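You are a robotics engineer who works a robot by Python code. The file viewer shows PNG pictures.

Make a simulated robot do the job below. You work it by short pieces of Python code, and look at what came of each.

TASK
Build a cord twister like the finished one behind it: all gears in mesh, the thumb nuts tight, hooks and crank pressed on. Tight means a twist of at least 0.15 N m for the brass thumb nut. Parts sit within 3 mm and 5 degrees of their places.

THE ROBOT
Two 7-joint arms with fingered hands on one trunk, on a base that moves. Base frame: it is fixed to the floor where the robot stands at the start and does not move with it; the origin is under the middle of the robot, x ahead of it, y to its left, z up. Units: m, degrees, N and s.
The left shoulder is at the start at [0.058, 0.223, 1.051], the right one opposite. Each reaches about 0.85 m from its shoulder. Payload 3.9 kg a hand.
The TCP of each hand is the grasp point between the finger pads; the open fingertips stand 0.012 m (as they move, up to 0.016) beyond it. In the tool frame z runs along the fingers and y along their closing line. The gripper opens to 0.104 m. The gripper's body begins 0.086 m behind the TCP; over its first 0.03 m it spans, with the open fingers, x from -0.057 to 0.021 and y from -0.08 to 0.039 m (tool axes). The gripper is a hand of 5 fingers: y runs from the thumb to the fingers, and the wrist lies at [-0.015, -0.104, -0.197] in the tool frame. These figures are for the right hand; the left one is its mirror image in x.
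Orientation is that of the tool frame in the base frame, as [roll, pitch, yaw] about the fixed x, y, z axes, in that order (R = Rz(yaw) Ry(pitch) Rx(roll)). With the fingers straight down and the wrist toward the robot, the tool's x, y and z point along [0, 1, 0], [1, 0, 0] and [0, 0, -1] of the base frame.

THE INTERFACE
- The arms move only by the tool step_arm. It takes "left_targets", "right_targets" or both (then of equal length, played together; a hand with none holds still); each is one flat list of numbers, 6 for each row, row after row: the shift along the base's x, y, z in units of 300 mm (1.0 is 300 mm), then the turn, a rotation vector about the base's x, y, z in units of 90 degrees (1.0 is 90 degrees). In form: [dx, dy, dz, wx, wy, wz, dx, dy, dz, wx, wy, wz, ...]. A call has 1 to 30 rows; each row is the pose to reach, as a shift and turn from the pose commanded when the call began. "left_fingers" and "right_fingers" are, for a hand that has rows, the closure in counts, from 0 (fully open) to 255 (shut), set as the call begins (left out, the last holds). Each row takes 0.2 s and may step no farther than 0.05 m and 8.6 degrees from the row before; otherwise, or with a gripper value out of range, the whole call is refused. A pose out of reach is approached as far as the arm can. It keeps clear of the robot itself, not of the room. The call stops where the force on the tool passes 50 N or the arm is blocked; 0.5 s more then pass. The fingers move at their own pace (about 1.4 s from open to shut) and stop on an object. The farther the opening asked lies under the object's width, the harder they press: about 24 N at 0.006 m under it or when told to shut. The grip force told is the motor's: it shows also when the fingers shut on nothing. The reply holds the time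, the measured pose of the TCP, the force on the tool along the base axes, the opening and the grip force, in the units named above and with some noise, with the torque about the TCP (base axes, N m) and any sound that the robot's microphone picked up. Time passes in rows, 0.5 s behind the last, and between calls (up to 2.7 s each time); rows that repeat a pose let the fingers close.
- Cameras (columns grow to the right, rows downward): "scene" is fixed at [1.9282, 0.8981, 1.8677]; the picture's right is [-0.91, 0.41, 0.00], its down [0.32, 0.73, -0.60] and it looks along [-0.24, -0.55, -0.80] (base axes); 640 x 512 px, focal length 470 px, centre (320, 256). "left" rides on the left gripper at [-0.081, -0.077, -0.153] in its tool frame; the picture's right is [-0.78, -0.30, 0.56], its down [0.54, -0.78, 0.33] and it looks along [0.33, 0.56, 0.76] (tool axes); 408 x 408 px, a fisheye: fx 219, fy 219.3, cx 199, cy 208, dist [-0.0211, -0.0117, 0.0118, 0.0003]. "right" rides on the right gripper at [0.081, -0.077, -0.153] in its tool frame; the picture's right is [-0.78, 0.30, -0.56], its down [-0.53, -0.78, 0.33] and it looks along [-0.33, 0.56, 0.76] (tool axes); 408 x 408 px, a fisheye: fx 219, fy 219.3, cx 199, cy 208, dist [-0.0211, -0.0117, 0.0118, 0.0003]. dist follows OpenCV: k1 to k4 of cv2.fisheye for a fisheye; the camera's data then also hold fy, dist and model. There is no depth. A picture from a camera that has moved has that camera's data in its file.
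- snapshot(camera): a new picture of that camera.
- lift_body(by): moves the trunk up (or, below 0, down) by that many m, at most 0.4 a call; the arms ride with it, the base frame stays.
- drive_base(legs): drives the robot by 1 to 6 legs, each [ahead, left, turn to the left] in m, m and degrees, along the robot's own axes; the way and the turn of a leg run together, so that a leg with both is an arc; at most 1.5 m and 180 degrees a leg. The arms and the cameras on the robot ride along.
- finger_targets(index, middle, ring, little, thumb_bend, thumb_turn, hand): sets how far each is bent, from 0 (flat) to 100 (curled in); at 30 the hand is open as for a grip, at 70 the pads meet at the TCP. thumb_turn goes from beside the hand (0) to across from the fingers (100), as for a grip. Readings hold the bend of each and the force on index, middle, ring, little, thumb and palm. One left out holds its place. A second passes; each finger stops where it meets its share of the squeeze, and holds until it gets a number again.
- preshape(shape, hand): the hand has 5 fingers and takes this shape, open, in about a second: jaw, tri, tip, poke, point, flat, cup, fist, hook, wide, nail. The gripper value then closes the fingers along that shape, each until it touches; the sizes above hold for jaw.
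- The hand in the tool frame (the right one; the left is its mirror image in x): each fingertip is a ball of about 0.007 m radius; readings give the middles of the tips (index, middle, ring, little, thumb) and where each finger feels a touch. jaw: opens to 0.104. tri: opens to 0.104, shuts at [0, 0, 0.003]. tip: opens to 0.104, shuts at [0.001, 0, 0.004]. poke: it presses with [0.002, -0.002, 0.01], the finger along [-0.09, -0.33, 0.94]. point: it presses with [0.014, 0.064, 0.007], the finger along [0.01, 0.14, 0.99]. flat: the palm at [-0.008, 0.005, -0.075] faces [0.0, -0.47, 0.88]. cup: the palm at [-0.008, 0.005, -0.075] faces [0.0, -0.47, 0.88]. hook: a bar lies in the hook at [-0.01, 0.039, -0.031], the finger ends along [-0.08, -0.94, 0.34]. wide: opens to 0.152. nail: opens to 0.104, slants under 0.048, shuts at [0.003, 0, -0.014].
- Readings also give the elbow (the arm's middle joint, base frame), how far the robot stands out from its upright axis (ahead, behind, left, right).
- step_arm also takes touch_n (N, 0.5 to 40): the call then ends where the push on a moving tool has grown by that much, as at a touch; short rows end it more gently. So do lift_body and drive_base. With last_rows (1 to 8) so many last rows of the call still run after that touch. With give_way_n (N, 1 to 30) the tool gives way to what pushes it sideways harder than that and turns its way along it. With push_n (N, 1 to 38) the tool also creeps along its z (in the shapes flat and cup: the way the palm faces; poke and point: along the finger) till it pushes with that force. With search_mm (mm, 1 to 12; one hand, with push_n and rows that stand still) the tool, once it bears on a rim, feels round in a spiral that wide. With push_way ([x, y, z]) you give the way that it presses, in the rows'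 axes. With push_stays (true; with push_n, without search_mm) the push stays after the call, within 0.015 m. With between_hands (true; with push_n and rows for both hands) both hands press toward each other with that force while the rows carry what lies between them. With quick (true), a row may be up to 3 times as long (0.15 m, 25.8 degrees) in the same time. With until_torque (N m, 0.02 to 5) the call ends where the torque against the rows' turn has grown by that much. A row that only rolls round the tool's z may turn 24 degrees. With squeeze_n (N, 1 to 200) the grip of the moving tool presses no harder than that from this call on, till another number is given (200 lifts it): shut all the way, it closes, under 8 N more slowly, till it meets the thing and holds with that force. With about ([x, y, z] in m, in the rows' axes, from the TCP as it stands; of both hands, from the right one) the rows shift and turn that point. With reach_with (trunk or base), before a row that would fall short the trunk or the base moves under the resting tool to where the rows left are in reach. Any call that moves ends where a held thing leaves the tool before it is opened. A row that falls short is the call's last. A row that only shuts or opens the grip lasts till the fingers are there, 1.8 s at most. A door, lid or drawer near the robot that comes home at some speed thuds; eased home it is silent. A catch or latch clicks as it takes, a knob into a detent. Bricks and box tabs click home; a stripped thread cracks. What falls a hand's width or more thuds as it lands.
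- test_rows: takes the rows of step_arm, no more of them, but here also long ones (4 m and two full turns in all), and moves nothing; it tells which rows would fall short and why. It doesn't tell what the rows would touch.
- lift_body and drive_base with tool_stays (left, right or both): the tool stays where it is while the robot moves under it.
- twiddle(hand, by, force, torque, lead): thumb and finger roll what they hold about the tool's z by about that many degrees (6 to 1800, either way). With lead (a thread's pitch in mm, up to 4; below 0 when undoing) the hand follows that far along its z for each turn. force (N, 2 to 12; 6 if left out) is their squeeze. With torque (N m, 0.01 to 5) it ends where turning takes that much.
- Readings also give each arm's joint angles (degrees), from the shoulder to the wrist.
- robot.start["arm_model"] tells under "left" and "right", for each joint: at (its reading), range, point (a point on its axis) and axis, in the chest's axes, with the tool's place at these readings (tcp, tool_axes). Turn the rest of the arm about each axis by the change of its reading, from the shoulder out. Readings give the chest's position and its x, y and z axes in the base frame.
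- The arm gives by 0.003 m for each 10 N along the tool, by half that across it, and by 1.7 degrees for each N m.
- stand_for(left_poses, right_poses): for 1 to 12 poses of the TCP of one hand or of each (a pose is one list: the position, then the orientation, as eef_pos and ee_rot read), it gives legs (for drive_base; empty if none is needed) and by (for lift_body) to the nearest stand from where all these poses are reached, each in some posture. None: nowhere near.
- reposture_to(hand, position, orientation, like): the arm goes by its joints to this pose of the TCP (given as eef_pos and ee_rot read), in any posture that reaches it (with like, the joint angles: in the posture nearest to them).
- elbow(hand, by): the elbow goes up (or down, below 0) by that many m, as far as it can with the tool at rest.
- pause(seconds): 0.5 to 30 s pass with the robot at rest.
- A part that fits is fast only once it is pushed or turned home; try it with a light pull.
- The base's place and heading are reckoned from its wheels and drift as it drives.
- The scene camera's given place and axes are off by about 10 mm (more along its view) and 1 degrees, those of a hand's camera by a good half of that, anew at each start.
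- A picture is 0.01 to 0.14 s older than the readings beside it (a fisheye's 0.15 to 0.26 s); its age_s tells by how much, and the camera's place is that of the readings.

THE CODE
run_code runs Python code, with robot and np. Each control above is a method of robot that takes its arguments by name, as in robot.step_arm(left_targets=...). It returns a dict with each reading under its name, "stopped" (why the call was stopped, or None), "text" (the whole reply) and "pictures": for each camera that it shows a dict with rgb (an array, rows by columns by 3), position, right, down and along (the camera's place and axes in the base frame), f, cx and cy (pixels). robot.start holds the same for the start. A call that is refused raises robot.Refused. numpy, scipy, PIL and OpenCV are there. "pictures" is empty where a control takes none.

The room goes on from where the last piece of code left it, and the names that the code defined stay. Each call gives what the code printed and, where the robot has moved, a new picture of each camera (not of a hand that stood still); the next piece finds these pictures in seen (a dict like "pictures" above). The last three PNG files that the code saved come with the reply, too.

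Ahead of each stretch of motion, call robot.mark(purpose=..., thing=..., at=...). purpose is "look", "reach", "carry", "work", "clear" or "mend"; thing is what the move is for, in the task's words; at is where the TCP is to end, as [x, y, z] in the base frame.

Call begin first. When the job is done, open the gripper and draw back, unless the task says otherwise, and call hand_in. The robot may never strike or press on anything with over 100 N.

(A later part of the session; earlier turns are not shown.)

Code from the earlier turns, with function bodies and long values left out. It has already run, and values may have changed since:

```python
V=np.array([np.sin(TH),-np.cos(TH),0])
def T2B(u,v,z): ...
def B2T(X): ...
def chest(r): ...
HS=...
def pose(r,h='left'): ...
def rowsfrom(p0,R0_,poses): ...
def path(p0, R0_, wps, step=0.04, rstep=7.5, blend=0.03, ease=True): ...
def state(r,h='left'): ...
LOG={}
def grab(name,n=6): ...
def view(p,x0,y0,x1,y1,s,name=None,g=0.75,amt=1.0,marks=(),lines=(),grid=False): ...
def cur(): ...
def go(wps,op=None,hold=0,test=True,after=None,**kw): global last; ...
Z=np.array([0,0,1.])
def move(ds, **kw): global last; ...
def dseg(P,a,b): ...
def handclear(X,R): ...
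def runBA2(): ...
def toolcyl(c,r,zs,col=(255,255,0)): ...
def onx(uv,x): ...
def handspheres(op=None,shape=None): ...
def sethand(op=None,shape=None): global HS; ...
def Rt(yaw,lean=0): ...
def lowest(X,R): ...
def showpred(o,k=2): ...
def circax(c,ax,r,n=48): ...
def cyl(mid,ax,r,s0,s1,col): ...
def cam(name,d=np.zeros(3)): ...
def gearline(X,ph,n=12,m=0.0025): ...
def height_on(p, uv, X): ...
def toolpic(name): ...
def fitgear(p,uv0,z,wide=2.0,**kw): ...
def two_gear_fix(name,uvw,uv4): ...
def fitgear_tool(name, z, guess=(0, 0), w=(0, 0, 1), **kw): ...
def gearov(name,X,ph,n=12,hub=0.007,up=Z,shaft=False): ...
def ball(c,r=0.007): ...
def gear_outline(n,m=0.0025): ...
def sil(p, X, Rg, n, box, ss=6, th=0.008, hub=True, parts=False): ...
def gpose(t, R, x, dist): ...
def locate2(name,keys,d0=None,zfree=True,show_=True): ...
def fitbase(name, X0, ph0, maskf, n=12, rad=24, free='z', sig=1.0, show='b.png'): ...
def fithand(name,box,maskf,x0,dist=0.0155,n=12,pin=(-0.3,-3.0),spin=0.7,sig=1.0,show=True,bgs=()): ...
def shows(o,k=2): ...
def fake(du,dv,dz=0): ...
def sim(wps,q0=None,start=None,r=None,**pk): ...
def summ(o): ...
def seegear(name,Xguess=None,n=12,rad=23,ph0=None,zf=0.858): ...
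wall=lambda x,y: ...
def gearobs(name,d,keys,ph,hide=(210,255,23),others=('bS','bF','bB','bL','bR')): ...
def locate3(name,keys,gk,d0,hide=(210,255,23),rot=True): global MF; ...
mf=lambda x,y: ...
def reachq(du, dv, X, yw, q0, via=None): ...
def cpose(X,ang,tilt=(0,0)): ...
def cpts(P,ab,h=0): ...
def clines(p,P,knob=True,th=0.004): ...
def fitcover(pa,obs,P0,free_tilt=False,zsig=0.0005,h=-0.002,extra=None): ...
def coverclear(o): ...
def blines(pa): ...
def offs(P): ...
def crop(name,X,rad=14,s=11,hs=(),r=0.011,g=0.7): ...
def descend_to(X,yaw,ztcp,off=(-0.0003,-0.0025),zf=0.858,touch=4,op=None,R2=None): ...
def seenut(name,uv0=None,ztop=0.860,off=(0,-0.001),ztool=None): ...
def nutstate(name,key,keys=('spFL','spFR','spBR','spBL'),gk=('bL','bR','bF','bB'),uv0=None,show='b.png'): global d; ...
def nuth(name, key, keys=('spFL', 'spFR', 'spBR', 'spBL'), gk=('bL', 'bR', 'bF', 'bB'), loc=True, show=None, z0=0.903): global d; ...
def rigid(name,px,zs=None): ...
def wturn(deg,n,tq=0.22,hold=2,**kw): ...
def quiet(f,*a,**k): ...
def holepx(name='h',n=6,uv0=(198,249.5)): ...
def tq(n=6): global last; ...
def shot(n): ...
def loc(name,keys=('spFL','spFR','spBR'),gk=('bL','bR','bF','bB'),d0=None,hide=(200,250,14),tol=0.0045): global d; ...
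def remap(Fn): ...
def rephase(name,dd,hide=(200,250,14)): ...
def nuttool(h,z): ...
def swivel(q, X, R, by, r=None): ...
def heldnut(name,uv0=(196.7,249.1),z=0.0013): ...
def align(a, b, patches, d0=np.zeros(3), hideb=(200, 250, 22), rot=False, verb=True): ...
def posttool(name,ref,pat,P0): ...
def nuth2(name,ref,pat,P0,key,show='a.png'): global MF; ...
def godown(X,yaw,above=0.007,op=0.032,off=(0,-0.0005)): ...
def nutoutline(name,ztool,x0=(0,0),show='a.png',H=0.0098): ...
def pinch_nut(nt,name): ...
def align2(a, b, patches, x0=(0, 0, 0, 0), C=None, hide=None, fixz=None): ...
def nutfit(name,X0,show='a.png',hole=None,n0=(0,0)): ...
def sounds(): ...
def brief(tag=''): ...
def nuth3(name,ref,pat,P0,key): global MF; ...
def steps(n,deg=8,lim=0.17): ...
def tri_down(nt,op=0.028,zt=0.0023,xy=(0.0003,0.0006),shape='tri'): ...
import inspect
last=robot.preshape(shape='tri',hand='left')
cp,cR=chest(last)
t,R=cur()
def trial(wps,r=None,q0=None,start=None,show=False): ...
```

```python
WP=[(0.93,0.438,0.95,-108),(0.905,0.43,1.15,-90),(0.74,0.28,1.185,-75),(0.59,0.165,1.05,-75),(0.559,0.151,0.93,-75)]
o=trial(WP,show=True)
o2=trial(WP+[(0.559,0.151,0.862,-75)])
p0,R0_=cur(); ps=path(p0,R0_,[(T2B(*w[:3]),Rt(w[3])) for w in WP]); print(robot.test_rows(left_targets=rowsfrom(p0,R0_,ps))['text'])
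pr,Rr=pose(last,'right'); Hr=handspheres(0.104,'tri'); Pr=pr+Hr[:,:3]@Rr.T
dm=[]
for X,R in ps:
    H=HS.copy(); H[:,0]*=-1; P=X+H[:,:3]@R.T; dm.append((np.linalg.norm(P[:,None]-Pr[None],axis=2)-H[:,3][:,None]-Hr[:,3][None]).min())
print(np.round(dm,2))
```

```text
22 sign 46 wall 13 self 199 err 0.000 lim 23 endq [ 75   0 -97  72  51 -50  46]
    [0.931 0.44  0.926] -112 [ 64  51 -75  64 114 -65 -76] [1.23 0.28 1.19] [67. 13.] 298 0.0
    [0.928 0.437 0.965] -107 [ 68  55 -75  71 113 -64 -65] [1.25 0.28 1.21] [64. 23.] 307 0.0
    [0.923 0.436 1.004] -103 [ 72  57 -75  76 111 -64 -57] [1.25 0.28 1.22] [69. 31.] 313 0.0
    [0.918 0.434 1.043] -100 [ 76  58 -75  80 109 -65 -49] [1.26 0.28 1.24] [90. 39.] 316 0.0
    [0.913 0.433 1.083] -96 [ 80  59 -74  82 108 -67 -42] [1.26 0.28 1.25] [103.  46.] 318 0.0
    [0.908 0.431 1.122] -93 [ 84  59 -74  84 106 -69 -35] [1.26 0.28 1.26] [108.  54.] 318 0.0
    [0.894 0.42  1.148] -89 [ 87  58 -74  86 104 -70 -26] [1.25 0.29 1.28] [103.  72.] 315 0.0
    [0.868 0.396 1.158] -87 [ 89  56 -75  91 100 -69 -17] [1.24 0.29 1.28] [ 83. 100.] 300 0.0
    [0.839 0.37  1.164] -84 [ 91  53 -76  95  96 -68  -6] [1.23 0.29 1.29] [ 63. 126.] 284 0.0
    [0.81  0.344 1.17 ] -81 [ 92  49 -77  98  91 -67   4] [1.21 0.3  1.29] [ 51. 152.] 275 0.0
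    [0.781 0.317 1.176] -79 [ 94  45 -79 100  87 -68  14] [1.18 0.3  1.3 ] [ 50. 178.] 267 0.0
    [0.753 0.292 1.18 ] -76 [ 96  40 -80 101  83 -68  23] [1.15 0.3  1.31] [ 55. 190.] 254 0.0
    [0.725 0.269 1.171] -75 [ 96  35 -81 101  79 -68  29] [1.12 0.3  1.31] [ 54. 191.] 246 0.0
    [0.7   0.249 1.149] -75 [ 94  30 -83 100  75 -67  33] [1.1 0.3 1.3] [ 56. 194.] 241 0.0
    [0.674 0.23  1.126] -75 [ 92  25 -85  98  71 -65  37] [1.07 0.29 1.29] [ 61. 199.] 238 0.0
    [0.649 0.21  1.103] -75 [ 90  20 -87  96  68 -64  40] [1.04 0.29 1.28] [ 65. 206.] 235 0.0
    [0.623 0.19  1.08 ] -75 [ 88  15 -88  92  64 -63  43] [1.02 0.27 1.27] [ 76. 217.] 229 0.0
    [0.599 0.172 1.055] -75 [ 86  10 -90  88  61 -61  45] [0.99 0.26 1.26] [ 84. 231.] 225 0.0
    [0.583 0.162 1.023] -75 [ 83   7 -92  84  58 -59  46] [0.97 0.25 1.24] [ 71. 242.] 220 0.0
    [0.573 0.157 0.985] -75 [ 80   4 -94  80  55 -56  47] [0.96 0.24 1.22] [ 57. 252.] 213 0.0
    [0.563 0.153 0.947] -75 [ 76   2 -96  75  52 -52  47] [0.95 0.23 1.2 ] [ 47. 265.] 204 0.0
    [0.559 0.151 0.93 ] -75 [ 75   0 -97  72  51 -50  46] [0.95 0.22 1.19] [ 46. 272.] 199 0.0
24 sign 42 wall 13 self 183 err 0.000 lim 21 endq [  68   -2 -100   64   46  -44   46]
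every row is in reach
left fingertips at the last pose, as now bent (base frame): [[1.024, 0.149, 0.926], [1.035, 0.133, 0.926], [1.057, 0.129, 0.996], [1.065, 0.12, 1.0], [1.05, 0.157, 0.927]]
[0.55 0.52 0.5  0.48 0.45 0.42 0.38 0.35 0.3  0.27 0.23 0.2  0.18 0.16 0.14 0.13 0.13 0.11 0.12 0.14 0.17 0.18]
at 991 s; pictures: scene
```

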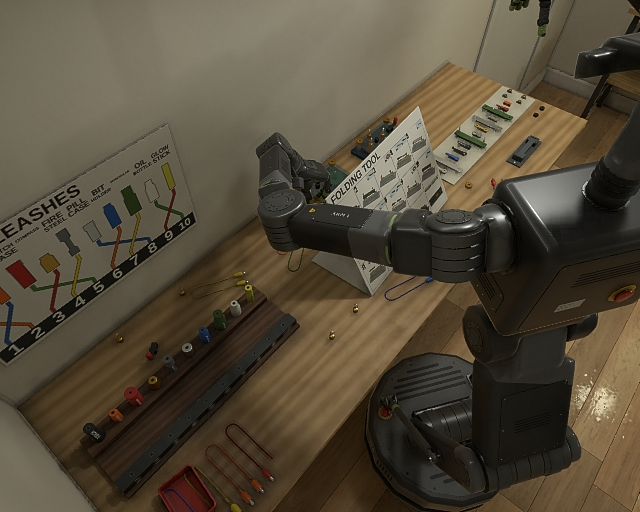

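```python
t,R=cur()
robot.mark(purpose='clear',thing='brass thumb nut',at=[float(x) for x in t+Z*0.03])
quiet(move,[np.r_[0,0,0,0,0,1],np.r_[0,0,0.0005,0,0,2],np.r_[0,0,0.003,0,0,3],np.r_[-V*0.001+Z*0.012,0,0,5],np.r_[-V*0.003+Z*0.028,0,0,8]],op=0.034); sethand(0.034,'tri'); brief('up')
grab('r0',6)
F=np.abs(last['left_wrist_force']).max()
if F<3 and last['stopped'] is None:
    WP=[(0.905,0.43,1.15,-90),(0.74,0.28,1.19,-75),(0.59,0.165,1.06,-75),(0.559,0.151,0.94,-75)]
    o=trial(WP)
    robot.mark(purpose='reach',thing='brass thumb nut',at=[float(x) for x in T2B(0.559,0.151,0.862)])
    go([(T2B(*w[:3]),Rt(w[3])) for w in WP]); sounds()
```

```text
up t 993.3 None tcp [0.9311 0.4357 0.9327] yaw -108.4 M [0.0, 0.04, 0.0] Ftool [-0.4 -0.5 -0.2]  ff [0.0, 0.1, 0.0] idx [-8.9 24.3  4.3] mid [ 9.3 24.7  3.8] th [ -0.2 -23.8   2. ] 
22 sign 48 wall 25 self 201 err 0.000 lim 24 endq [ 75   1 -96  73  51 -51  46]
t 998.8 stopped None | tcp [0.5596 0.1508 0.9411] yaw -74.8 tilt 0.28 elbow [0.952 0.221 1.191] q [75.0, 1.1, -95.3, 74.0, 50.3, -52.2, 46.5] clear sign 46 wall 271 chest z 1.2797
   F(u,v,z) [ 0.5 -0.  -0.3] M [0.0, 0.0, 0.02] open 0.0361 grip 0.0 ff [0.0, 0.0, 0.0, 0.1, 0.1, 0.0] bend [57.0, 57.0, 95.0, 96.0, 55.0, 100.0]
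    ["left joints allow a turn about the tool's z of: [70.0, -70.0]"]
   cam tcp [0.5589 0.1507 0.9405] yaw -74.7 z axis [ 0.0022  0.0027 -1.    ]
at 999 s; pictures: scene, right, left
```

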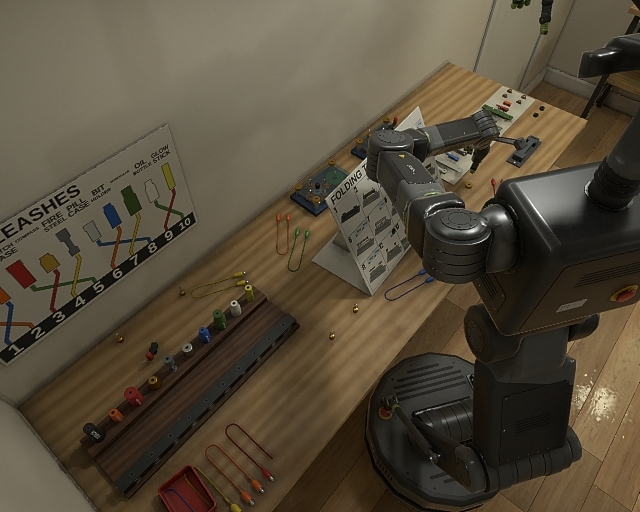

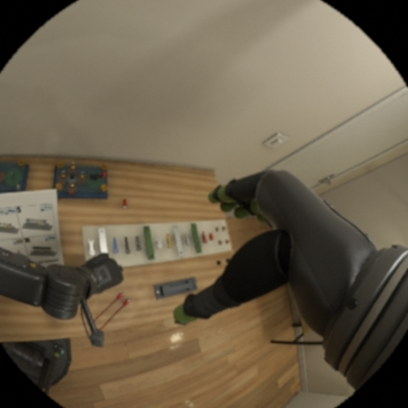

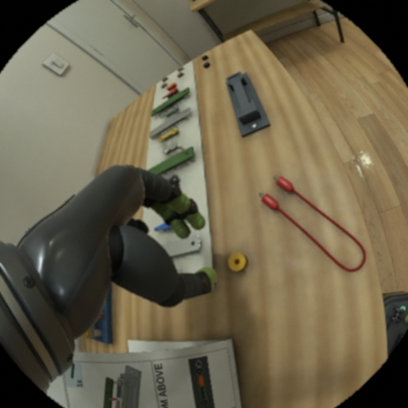

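```python
last=robot.preshape(shape='tip',hand='left'); sethand(0.104,'tip'); brief('tip')
X,gt=seenut('n1a',uv0=(236.5,261.5))
```

```text
tip t 999.7 None tcp [0.558  0.1499 0.9413] yaw -74.8 M [0.0, 0.0, -0.02] Ftool [ 0.4 -0.2 -0.3]  ff [0.0, 0.0, 0.1] idx [-0.8 55.4  3.3] mid [  8.7  -3.9 -43.6] th [  0.5 -59.1   2.5] 
nut [237.1 260.7] [0.5574 0.1485 0.8589] tool [-2.2 -0.3 80.2]
at 1000 s; pictures: scene, left, a.png
```

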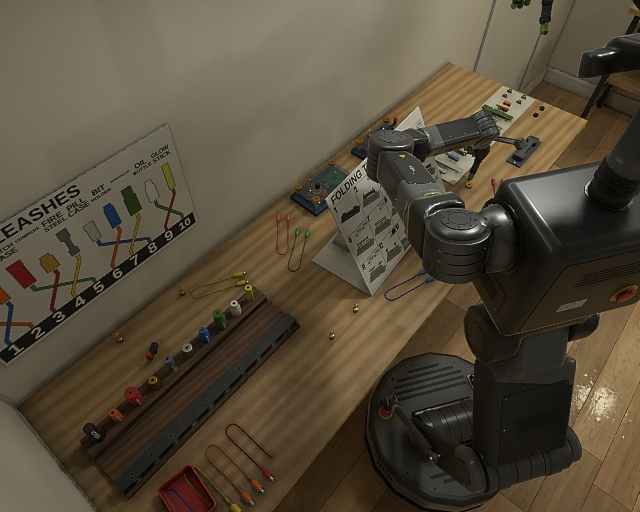

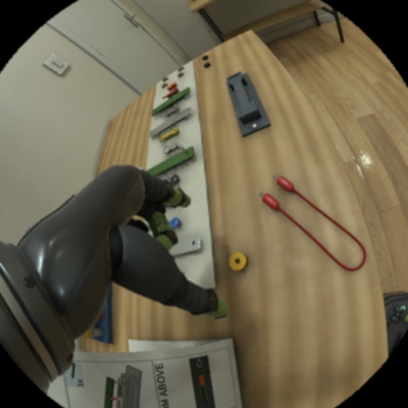

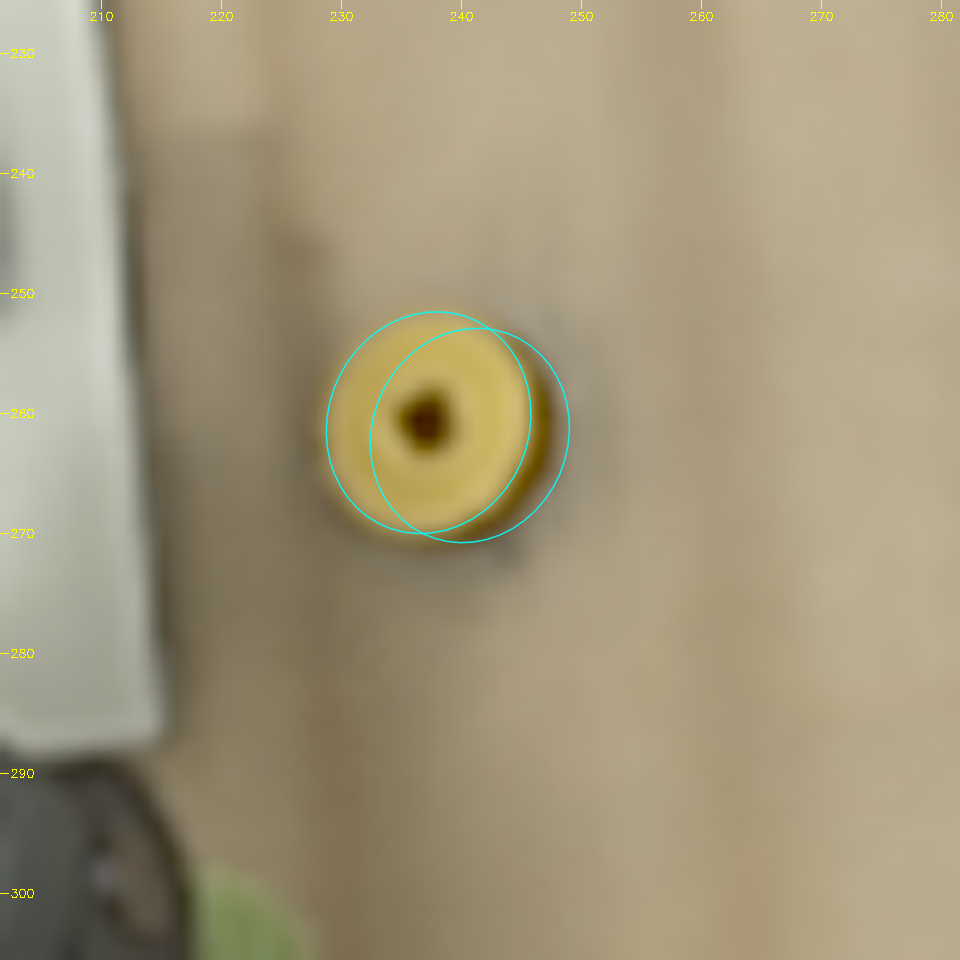

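```python
godown(X,-75,above=0.007,op=0.032)
brief('low'); grab('n1b',8); nt=nutoutline('n1b',0.007,(0,0),show='a.png') if 'show' in inspect.signature(nutoutline).parameters else None
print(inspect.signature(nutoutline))
```

```text
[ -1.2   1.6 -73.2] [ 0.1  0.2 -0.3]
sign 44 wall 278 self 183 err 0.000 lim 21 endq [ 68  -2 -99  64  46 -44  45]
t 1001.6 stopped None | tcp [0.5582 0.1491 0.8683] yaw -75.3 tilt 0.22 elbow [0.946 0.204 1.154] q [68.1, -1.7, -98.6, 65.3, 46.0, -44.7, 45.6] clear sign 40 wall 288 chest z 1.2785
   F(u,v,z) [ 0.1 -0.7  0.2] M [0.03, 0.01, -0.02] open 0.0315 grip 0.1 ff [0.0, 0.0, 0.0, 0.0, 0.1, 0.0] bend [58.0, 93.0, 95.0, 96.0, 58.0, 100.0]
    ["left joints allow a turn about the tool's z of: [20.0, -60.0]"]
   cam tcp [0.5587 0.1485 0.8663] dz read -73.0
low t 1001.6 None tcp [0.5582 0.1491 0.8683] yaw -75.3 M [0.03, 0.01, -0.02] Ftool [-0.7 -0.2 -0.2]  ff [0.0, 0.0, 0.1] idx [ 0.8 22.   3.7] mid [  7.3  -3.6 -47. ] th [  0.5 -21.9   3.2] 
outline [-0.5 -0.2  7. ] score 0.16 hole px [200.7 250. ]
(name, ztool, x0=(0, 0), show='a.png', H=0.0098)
at 1002 s; pictures: scene, left, a.png
```

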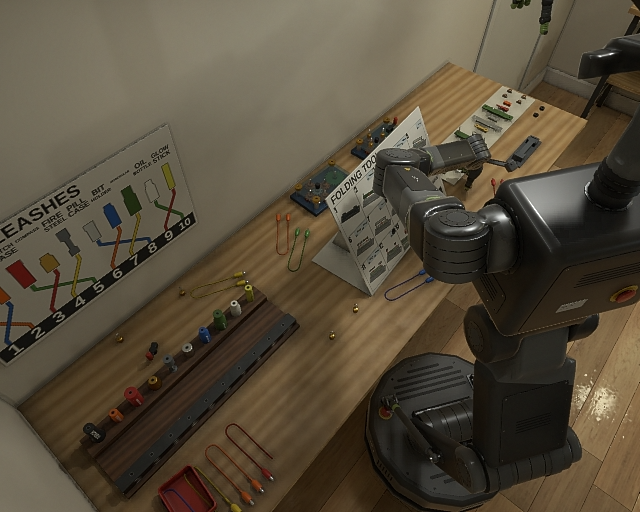

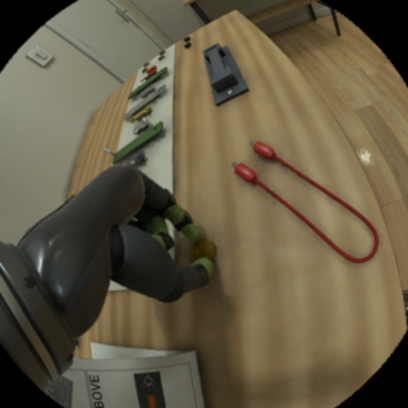

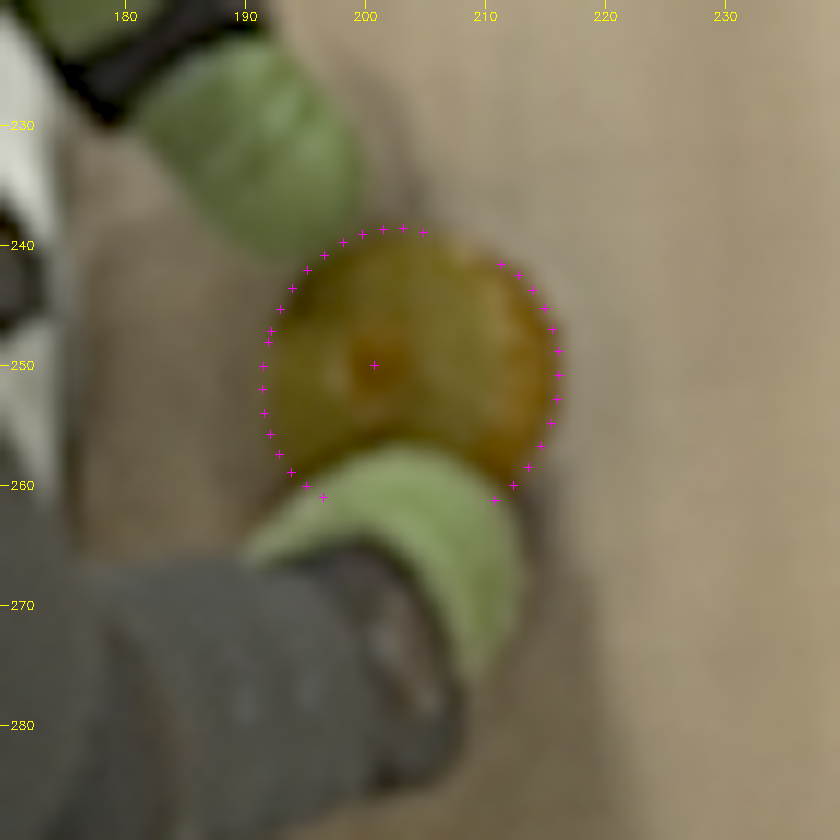

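```python
last=robot.pause(seconds=0.5); brief('p'); print(last['left_opening'])
grab('n1b',8); nt=nutoutline('n1b',0.0075,(0,0),show=None)
q=LOG['n1b']; view(q,170,215,240,290,12,'a.png',g=0.6,amt=1.2,grid=True,lines=[ball(q['tips'][0]),ball(q['tips'][4])])
```

```text
p t 1002.1 None tcp [0.5581 0.1489 0.8685] yaw -75.3 M [-0.02, 0.01, -0.01] Ftool [-0.1  0.8  0.2] [-0.1 -0.1 -0.1] ff [0.1, 0.1, 0.1] idx [ 0.4 22.4  3.6] mid [  7.3  -3.6 -47. ] th [  0.  -23.    2.8] 
0.0296
outline [-0.  -0.   7.5] score 0.15 hole px [200.6 250.2]
at 1002 s; pictures: scene, a.png
```

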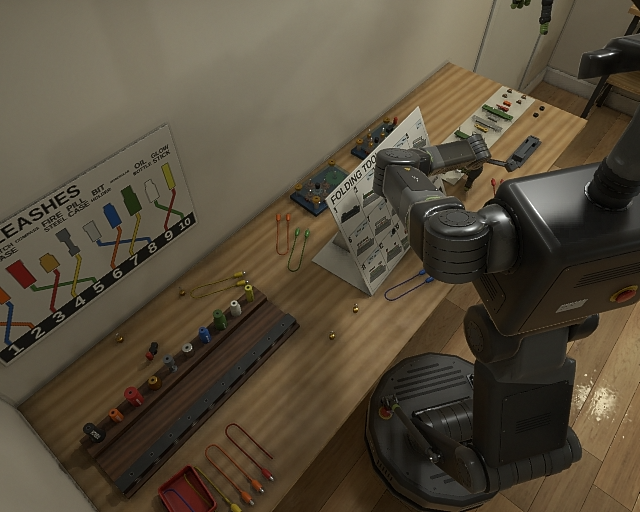

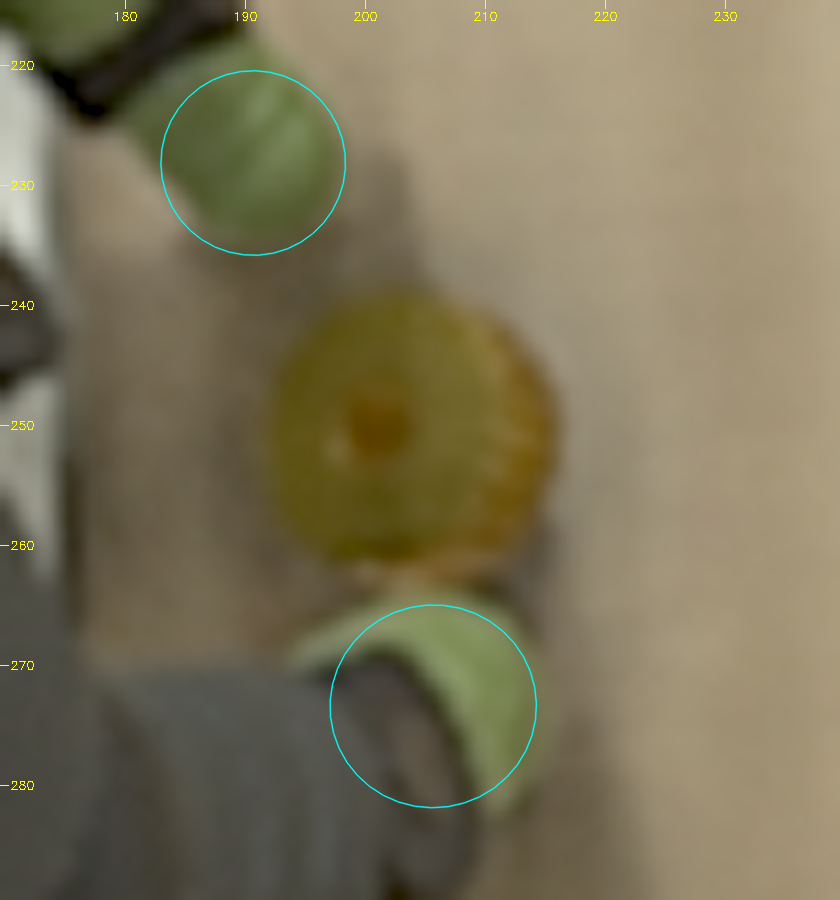

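```python
nt=np.array([0.0002,0.0002,0.008]); Xn=pinch_nut(nt,'n1c'); print(Xn)
```

```text
down t 1003.2 None tcp [0.5572 0.15   0.8615] yaw -75.3 M [-0.03, 0.07, 0.0] Ftool [ 1.2 -0.9 -2.6] [ 0.5  0.  -3.1] ff [2.8, 0.0, 0.0] idx [ 0.4 22.4  3.6] mid [  7.3  -3.6 -47. ] th [  0.  -23.    2.8]  [[-0.0035, 0.0249, 0.0122], -, -, -, -]
outline [-0.8 -0.7  1.8] score 0.15 hole px [197.8 249.2]
pinch t 1005.0 None tcp [0.5577 0.1501 0.8619] yaw -75.3 M [-0.03, 0.0, -0.01] Ftool [-0.4 -0.5 -0.4] [-0.   0.1 -1. ] ff [6.2, 0.0, 5.3] idx [ 0.3 14.3  4.7] mid [  7.4  -4.4 -54.1] th [  0.3 -16.8   2.9]  [[-0.0005, 0.0105, 0.0051], -, -, -, [-0.0002, -0.0111, 0.0033]]
0.0135 5.2
outline [-1.5 -0.6  1.5] score 0.16 hole px [198.2 248.7]
[-0.0015 -0.0006  0.0015]
at 1005 s; pictures: scene, left, a.png, b.png
```

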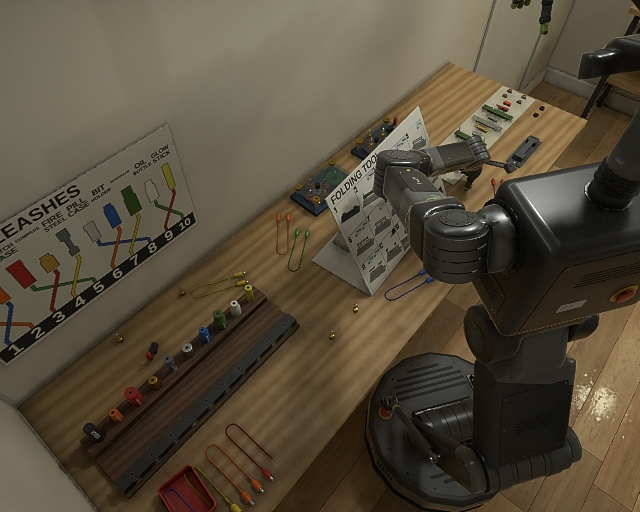

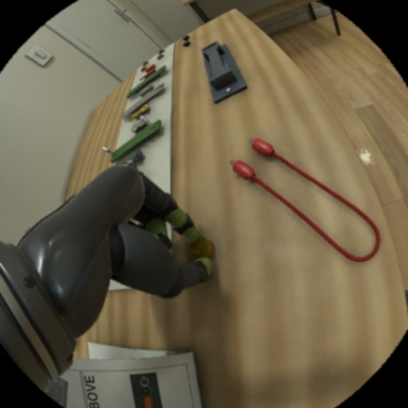

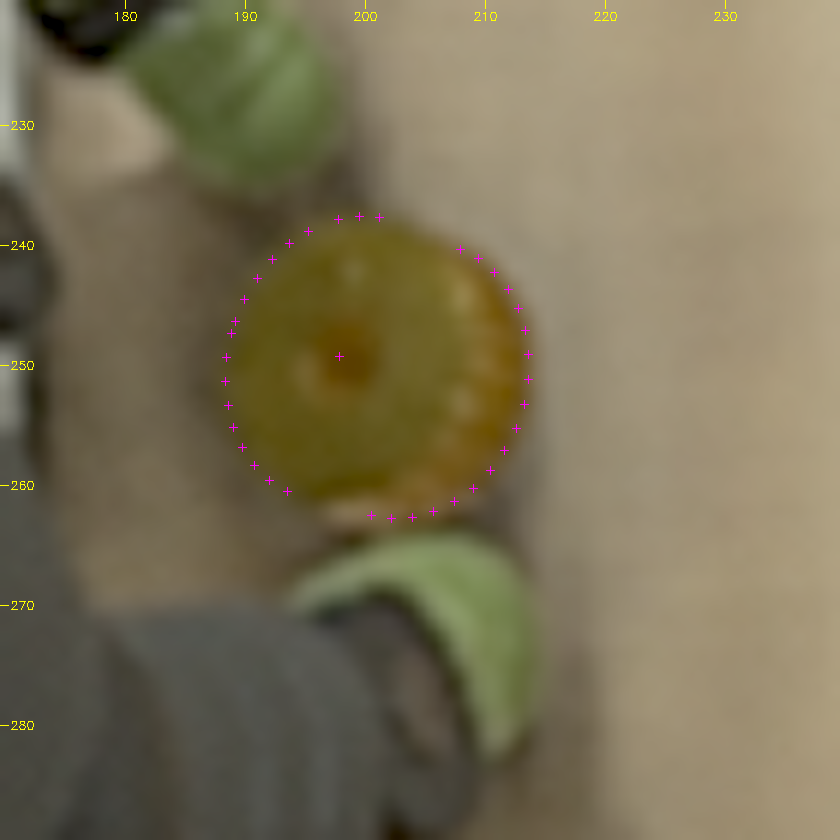

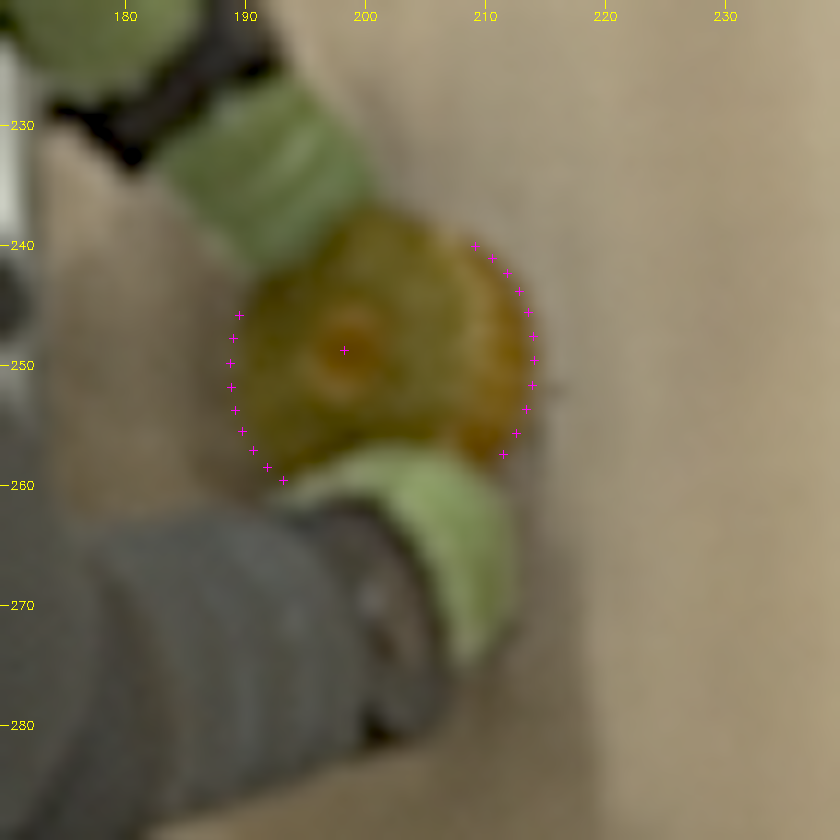

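```python
FRc=np.array([0.7872,0.4328])
robot.mark(purpose='carry',thing='brass thumb nut',at=[float(x) for x in T2B(*FRc,0.905)])
h0=holepx('n1d',6)
quiet(move,[Z*z for z in (0.004,0.012,0.022,0.036,0.055)]); brief('lift'); h1=holepx('n1e',8); print(h0,h1,np.round(nuttool(h1,0.0015)*1e3,1),last['left_opening'])
for yw in (-80,-90,-100):
    o=trial([(0.575,0.16,1.05,-75),(0.66,0.24,1.185,-80),(0.77,0.39,1.185,yw),(*FRc,1.08,yw),(*FRc,0.93,yw),(*FRc,0.903,yw)],show=(yw==-90))
for yw in (-72,-78,-85,-100,-118,-122): print(yw,np.round(handclear(T2B(*FRc,0.903),Rt(yw)),3))
```

```text
lift t 1006.5 None tcp [0.5583 0.1482 0.9181] yaw -75.3 M [0.0, 0.02, -0.02] Ftool [ 0.2 -0.2  0.1]  ff [5.1, 0.0, 5.2] idx [ 0.3 14.3  4.7] mid [  7.8  -3.3 -57.4] th [  0.3 -16.8   2.9]  [[-0.0005, 0.0088, 0.0041], -, -, -, [0.0002, -0.0103, 0.0038]]
[205.0483 248.7516] [204.1318 248.1659] [-7.  -3.   1.5] 0.0134
21 sign -8 wall 62 self 197 err 0.000 lim 24 endq [ 63  37 -74  65  85 -45 -24]
21 sign -14 wall 57 self 197 err 0.000 lim 24 endq [ 62  34 -70  59  93 -51 -42]
    [0.56  0.15  0.938] -75 [ 71   1 -91  74  48 -54  43] [0.95 0.22 1.18] [ 39. 275.] 197 0.0
    [0.566 0.153 0.977] -75 [ 75   3 -89  78  51 -58  43] [0.96 0.23 1.2 ] [ 44. 263.] 205 0.0
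    [0.571 0.157 1.016] -75 [ 78   5 -87  81  54 -61  43] [0.96 0.24 1.22] [ 55. 254.] 213 0.0
    [0.58  0.165 1.052] -75 [ 82   7 -85  84  58 -64  42] [0.97 0.25 1.23] [ 67. 245.] 219 0.0
    [0.596 0.18  1.084] -76 [ 84  11 -82  87  62 -66  38] [0.99 0.26 1.25] [ 78. 233.] 227 0.0
    [0.615 0.198 1.114] -77 [ 87  14 -80  89  66 -68  35] [1.01 0.27 1.27] [ 89. 222.] 232 0.0
    [0.634 0.215 1.144] -78 [ 89  18 -78  90  71 -69  30] [1.03 0.28 1.28] [ 87. 213.] 237 0.0
    [0.653 0.234 1.171] -80 [ 91  21 -75  90  75 -71  26] [1.05 0.28 1.29] [ 94. 207.] 242 0.0
    [0.675 0.26  1.184] -81 [ 91  25 -74  90  79 -72  19] [1.07 0.29 1.29] [ 80. 201.] 249 0.0
    [0.698 0.292 1.185] -83 [ 90  30 -72  88  83 -72  11] [1.09 0.3  1.29] [ 63. 196.] 259 0.0
    [0.721 0.324 1.185] -86 [ 89  33 -71  85  87 -72   2] [1.11 0.3  1.28] [ 59. 172.] 269 0.0
    [0.745 0.355 1.185] -88 [ 89  36 -69  82  90 -73  -7] [1.13 0.3  1.28] [ 70. 139.] 276 0.0
    [0.765 0.384 1.178] -90 [ 88  38 -68  77  93 -74 -16] [1.14 0.3  1.28] [ 84. 106.] 280 0.0
    [0.775 0.404 1.152] -90 [ 85  39 -68  75  94 -72 -20] [1.15 0.3  1.26] [88. 86.] 282 0.0
    [0.781 0.418 1.115] -90 [ 81  39 -68  73  93 -69 -24] [1.15 0.3  1.25] [86. 72.] 282 0.0
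    [0.786 0.43  1.078] -90 [ 78  39 -69  71  93 -66 -28] [1.15 0.3  1.23] [73. 60.] 281 0.0
    [0.787 0.433 1.04 ] -90 [ 74  39 -69  69  93 -62 -31] [1.15 0.29 1.21] [58. 57.] 278 0.0
    [0.787 0.433 1.   ] -90 [ 70  38 -70  68  92 -59 -33] [1.15 0.29 1.2 ] [40. 57.] 274 0.0
    [0.787 0.433 0.96 ] -90 [ 67  37 -70  65  92 -55 -36] [1.15 0.28 1.18] [19. 57.] 268 0.0
    [0.787 0.433 0.921] -90 [ 64  35 -71  61  93 -52 -40] [1.14 0.28 1.16] [-3. 57.] 259 0.0
    [0.787 0.433 0.903] -90 [ 62  34 -70  59  93 -51 -42] [1.13 0.28 1.16] [-14.  57.] 255 0.0
21 sign -18 wall 39 self 197 err 0.000 lim 24 endq [ 63  31 -68  51  98 -58 -58]
-72 [0.02  0.062]
-78 [0.026 0.062]
-85 [0.034 0.063]
-100 [0.055 0.039]
-118 [0.078 0.01 ]
-122 [0.077 0.004]
at 1006 s; pictures: scene, left
```

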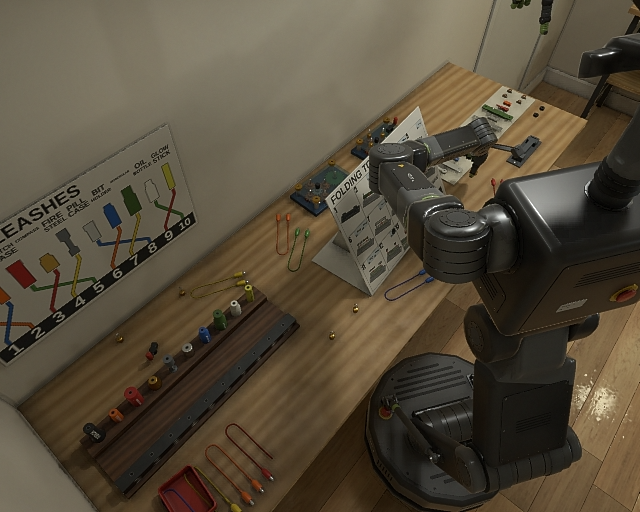

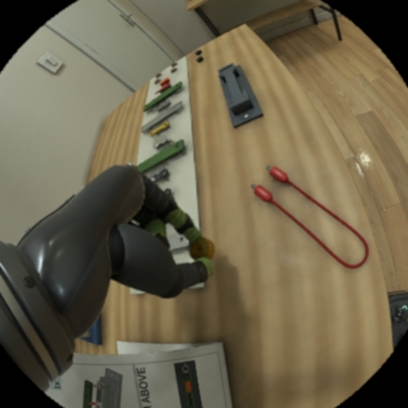

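```python
Xn=nutoutline('n1e',0.0015,(-1,-0.5),show='a.png')
t,R=cur()
for by in (0.05,0.08,0.11,0.14):
    b=swivel(last['left_joint angles'],t,R,by); print('by',by,np.round(b[0]),np.round(b[1],3))
    for yw in (-90,):
        o=trial([(0.575,0.16,1.05,-75),(0.66,0.24,1.185,-80),(0.77,0.39,1.185,yw),(*FRc,1.08,yw),(*FRc,0.93,yw),(*FRc,0.903,yw)],q0=b[0]); print('   elbow',np.round(o[-1][1],3))
        for y2 in (-76,-120): o2=trial([(*FRc,0.903,y2)],q0=o[-1][0],start=(T2B(*FRc,0.903),Rt(yw)))
```

```text
outline [-2.6  0.3  1.5] score 0.18 hole px [198.9 247.2]
by 0.05 [  80.   -2. -108.   71.   55.  -43.   53.] [0.935 0.216 1.218]
21 sign 13 wall 57 self 207 err 0.000 lim 23 endq [ 70  35 -87  59 106 -44 -44]
   elbow [1.133 0.286 1.187]
3 sign 16 wall 62 self 268 err 0.000 lim 52 endq [ 73  38 -95  67  94 -35 -16]
5 sign 1 wall 7 self 235 err 0.000 lim 27 endq [ 70  21 -80  29 117 -71 -89]
by 0.08 [  85.   -4. -116.   71.   60.  -38.   58.] [0.924 0.212 1.245]
21 sign 20 wall 57 self 207 err 0.000 lim 20 endq [ 74  35 -95  59 112 -41 -45]
   elbow [1.13 0.29 1.2 ]
3 sign 24 wall 62 self 270 err 0.000 lim 42 endq [  78   37 -105   67  101  -30  -17]
5 sign 7 wall 7 self 237 err 0.000 lim 27 endq [ 72  21 -86  29 123 -70 -89]
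by 0.11 [  92.   -8. -127.   71.   65.  -31.   65.] [0.909 0.199 1.278]
21 sign 20 wall 57 self 200 err 0.000 lim 17 endq [  77   35 -102   59  119  -38  -47]
   elbow [1.126 0.293 1.214]
3 sign 24 wall 62 self 271 err 0.000 lim 33 endq [  83   36 -114   67  109  -26  -19]
5 sign 12 wall 7 self 238 err 0.000 lim 27 endq [ 73  21 -92  29 128 -68 -90]
by 0.14 [  97.  -13. -136.   71.   69.  -24.   71.] [0.892 0.18  1.306]
21 sign 20 wall 57 self 184 err 0.000 lim 12 endq [  79   34 -107   59  124  -36  -49]
   elbow [1.123 0.294 1.223]
3 sign 24 wall 62 self 272 err 0.000 lim 27 endq [  86   35 -120   67  116  -23  -22]
5 sign 16 wall 7 self 239 err 0.000 lim 27 endq [ 74  21 -96  29 132 -68 -91]
at 1006 s; pictures: a.png
```

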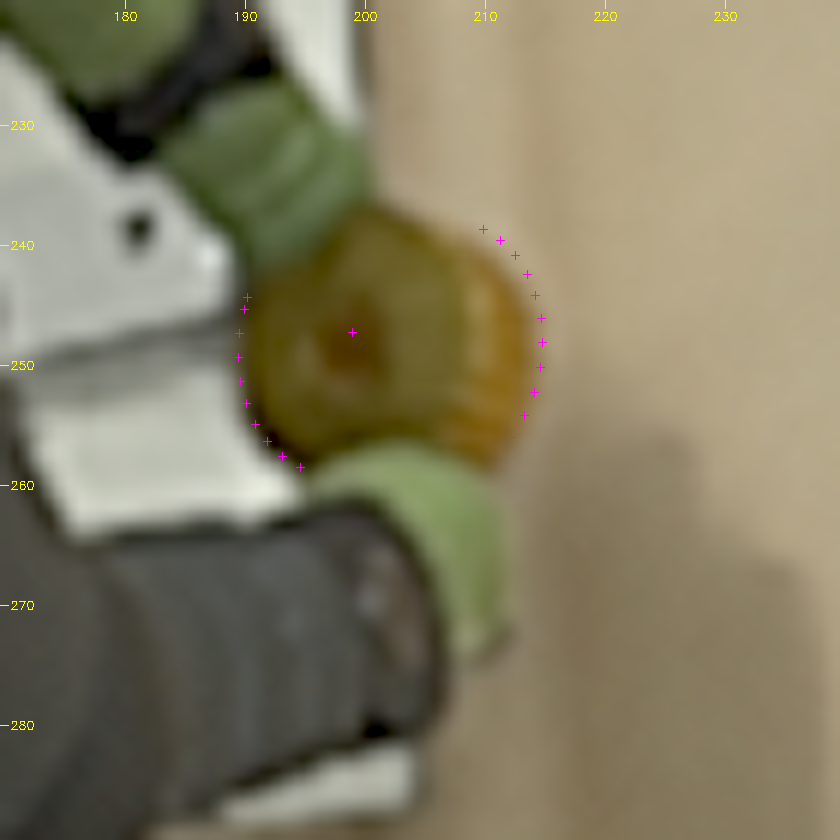

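```python
last=robot.elbow(hand='left',by=0.12); state(last)
WP=[(0.575,0.16,1.05,-75),(0.66,0.24,1.185,-80),(0.765,0.395,1.19,-90),(FRc[0],FRc[1]+0.003,1.09,-90),(*FRc,0.932,-90)]
o=trial(WP,show=True)
```

```text
t 1007.8 stopped None | tcp [0.5563 0.1484 0.9169] yaw -75.4 tilt 0.22 elbow [0.909 0.197 1.285] q [93.1, -8.1, -128.1, 71.5, 65.0, -29.6, 66.1] clear sign 81 wall 295 chest z 1.2799
   F(u,v,z) [ 0.2 -0.8 -0.1] M [0.01, 0.01, 0.02] open 0.0134 grip 5.0 ff [5.0, 0.0, 0.1, 0.0, 5.0, 0.1] bend [64.0, 100.0, 100.0, 100.0, 64.0, 100.0]
    ['left_touch: [[-0.0006, 0.0093, 0.0042], -, -, -, [-0.0002, -0.0111, 0.0027]]']
21 sign 21 wall 55 self 198 err 0.000 lim 16 endq [  81   36 -104   62  120  -39  -45]
    [0.56  0.15  0.937] -75 [  95   -7 -127   73   68  -30   65] [0.91 0.2  1.3 ] [ 87. 292.] 201 0.0
    [0.565 0.153 0.975] -75 [ 100   -5 -126   78   72  -32   63] [0.92 0.21 1.33] [ 94. 286.] 201 0.0
    [0.57  0.157 1.013] -75 [ 105   -3 -124   81   77  -33   60] [0.93 0.21 1.35] [101. 282.] 199 0.0
    [0.578 0.163 1.049] -75 [ 109    0 -122   84   81  -35   56] [0.95 0.22 1.38] [105. 277.] 198 0.0
    [0.594 0.178 1.08 ] -76 [ 112    4 -120   86   86  -36   50] [0.97 0.23 1.39] [ 99. 267.] 200 0.0
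    [0.612 0.195 1.109] -77 [ 114    9 -118   88   91  -38   43] [1.   0.24 1.41] [ 91. 256.] 206 0.0
    [0.63  0.212 1.138] -78 [ 116   14 -116   90   96  -40   35] [1.03 0.24 1.42] [ 86. 248.] 213 0.0
    [0.649 0.23  1.166] -79 [ 118   19 -114   90  100  -43   28] [1.05 0.25 1.42] [ 95. 241.] 217 0.0
    [0.669 0.253 1.183] -81 [ 118   23 -112   90  104  -46   20] [1.07 0.26 1.42] [ 84. 232.] 226 0.0
    [0.69  0.284 1.186] -83 [ 116   28 -110   88  107  -48   10] [1.1  0.27 1.41] [ 68. 212.] 239 0.0
    [0.711 0.316 1.187] -85 [ 114   32 -108   85  111  -50    0] [1.12 0.28 1.39] [ 61. 180.] 252 0.0
    [0.733 0.348 1.188] -87 [ 112   35 -106   81  114  -53  -10] [1.13 0.28 1.38] [ 69. 148.] 263 0.0
    [0.754 0.379 1.187] -89 [ 110   37 -104   76  117  -56  -19] [1.14 0.29 1.37] [ 86. 113.] 270 0.0
    [0.768 0.401 1.17 ] -90 [ 107   38 -104   73  119  -57  -25] [1.15 0.29 1.36] [93. 89.] 275 0.0
    [0.777 0.417 1.137] -90 [ 103   39 -104   72  119  -55  -29] [1.15 0.29 1.34] [96. 73.] 279 0.0
    [0.784 0.429 1.102] -90 [ 100   40 -104   70  119  -53  -33] [1.15 0.3  1.32] [100.  61.] 282 0.0
    [0.787 0.435 1.065] -90 [  96   40 -104   69  119  -50  -36] [1.15 0.3  1.3 ] [96. 55.] 283 0.0
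    [0.787 0.435 1.026] -90 [  92   39 -104   68  118  -46  -38] [1.15 0.3  1.28] [62. 55.] 283 0.0
    [0.787 0.434 0.988] -90 [  87   39 -104   66  119  -43  -40] [1.14 0.3  1.26] [32. 56.] 281 0.0
    [0.787 0.433 0.949] -90 [  83   37 -104   63  119  -41  -43] [1.14 0.3  1.24] [21. 57.] 277 0.0
    [0.787 0.433 0.932] -90 [  81   36 -104   62  120  -39  -45] [1.13 0.29 1.23] [26. 57.] 275 0.0
at 1008 s; pictures: scene
```

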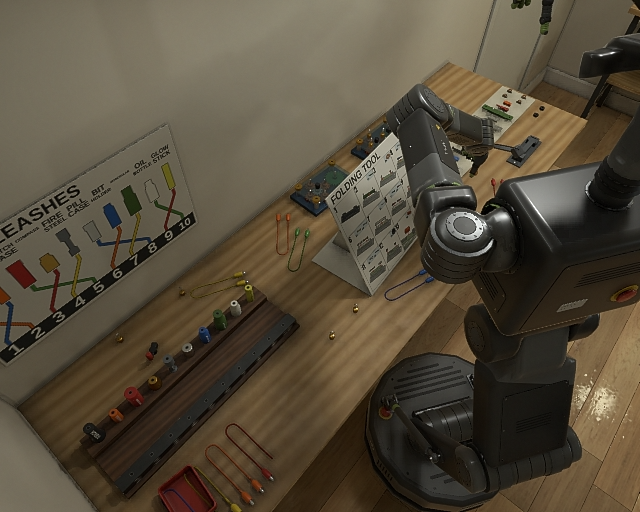

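```python
WP=[(0.575,0.16,1.05,-75),(0.66,0.24,1.185,-82),(0.765,0.395,1.19,-95),(FRc[0],FRc[1]+0.004,1.09,-98),(*FRc,0.932,-98)]
o=trial(WP)
go([(T2B(*w[:3]),Rt(w[3])) for w in WP],hold=1); sounds()
grab('n1f',10); view(LOG['n1f'],140,180,270,310,8,'a.png',g=0.6,amt=1.3,grid=True)
```

```text
21 sign 34 wall 40 self 198 err 0.000 lim 16 endq [  79   34 -100   56  124  -47  -58]
t 1013.2 stopped None | tcp [0.7872 0.4367 0.9345] yaw -97.8 tilt 0.30 elbow [1.128 0.292 1.208] q [75.5, 35.1, -90.9, 57.0, 115.4, -49.5, -54.3] clear sign 37 wall 39 chest z 1.2794
   F(u,v,z) [ 0.5 -0.4 -0.3] M [-0.01, 0.03, 0.06] open 0.0135 grip 4.6 ff [5.0, 0.0, 0.0, 0.1, 5.0, 0.0] bend [63.0, 100.0, 100.0, 100.0, 64.0, 100.0]
    ["left joints allow a turn about the tool's z of: [30.0, -20.0]", 'left_touch: [[-0.0014, 0.0088, 0.004], -, -, -, [0.0, -0.0099, 0.0031]]']
   cam tcp [0.7882 0.4348 0.9343] yaw -97.8 z axis [-0.0015 -0.0061 -1.    ]
at 1013 s; pictures: scene, left, a.png
```

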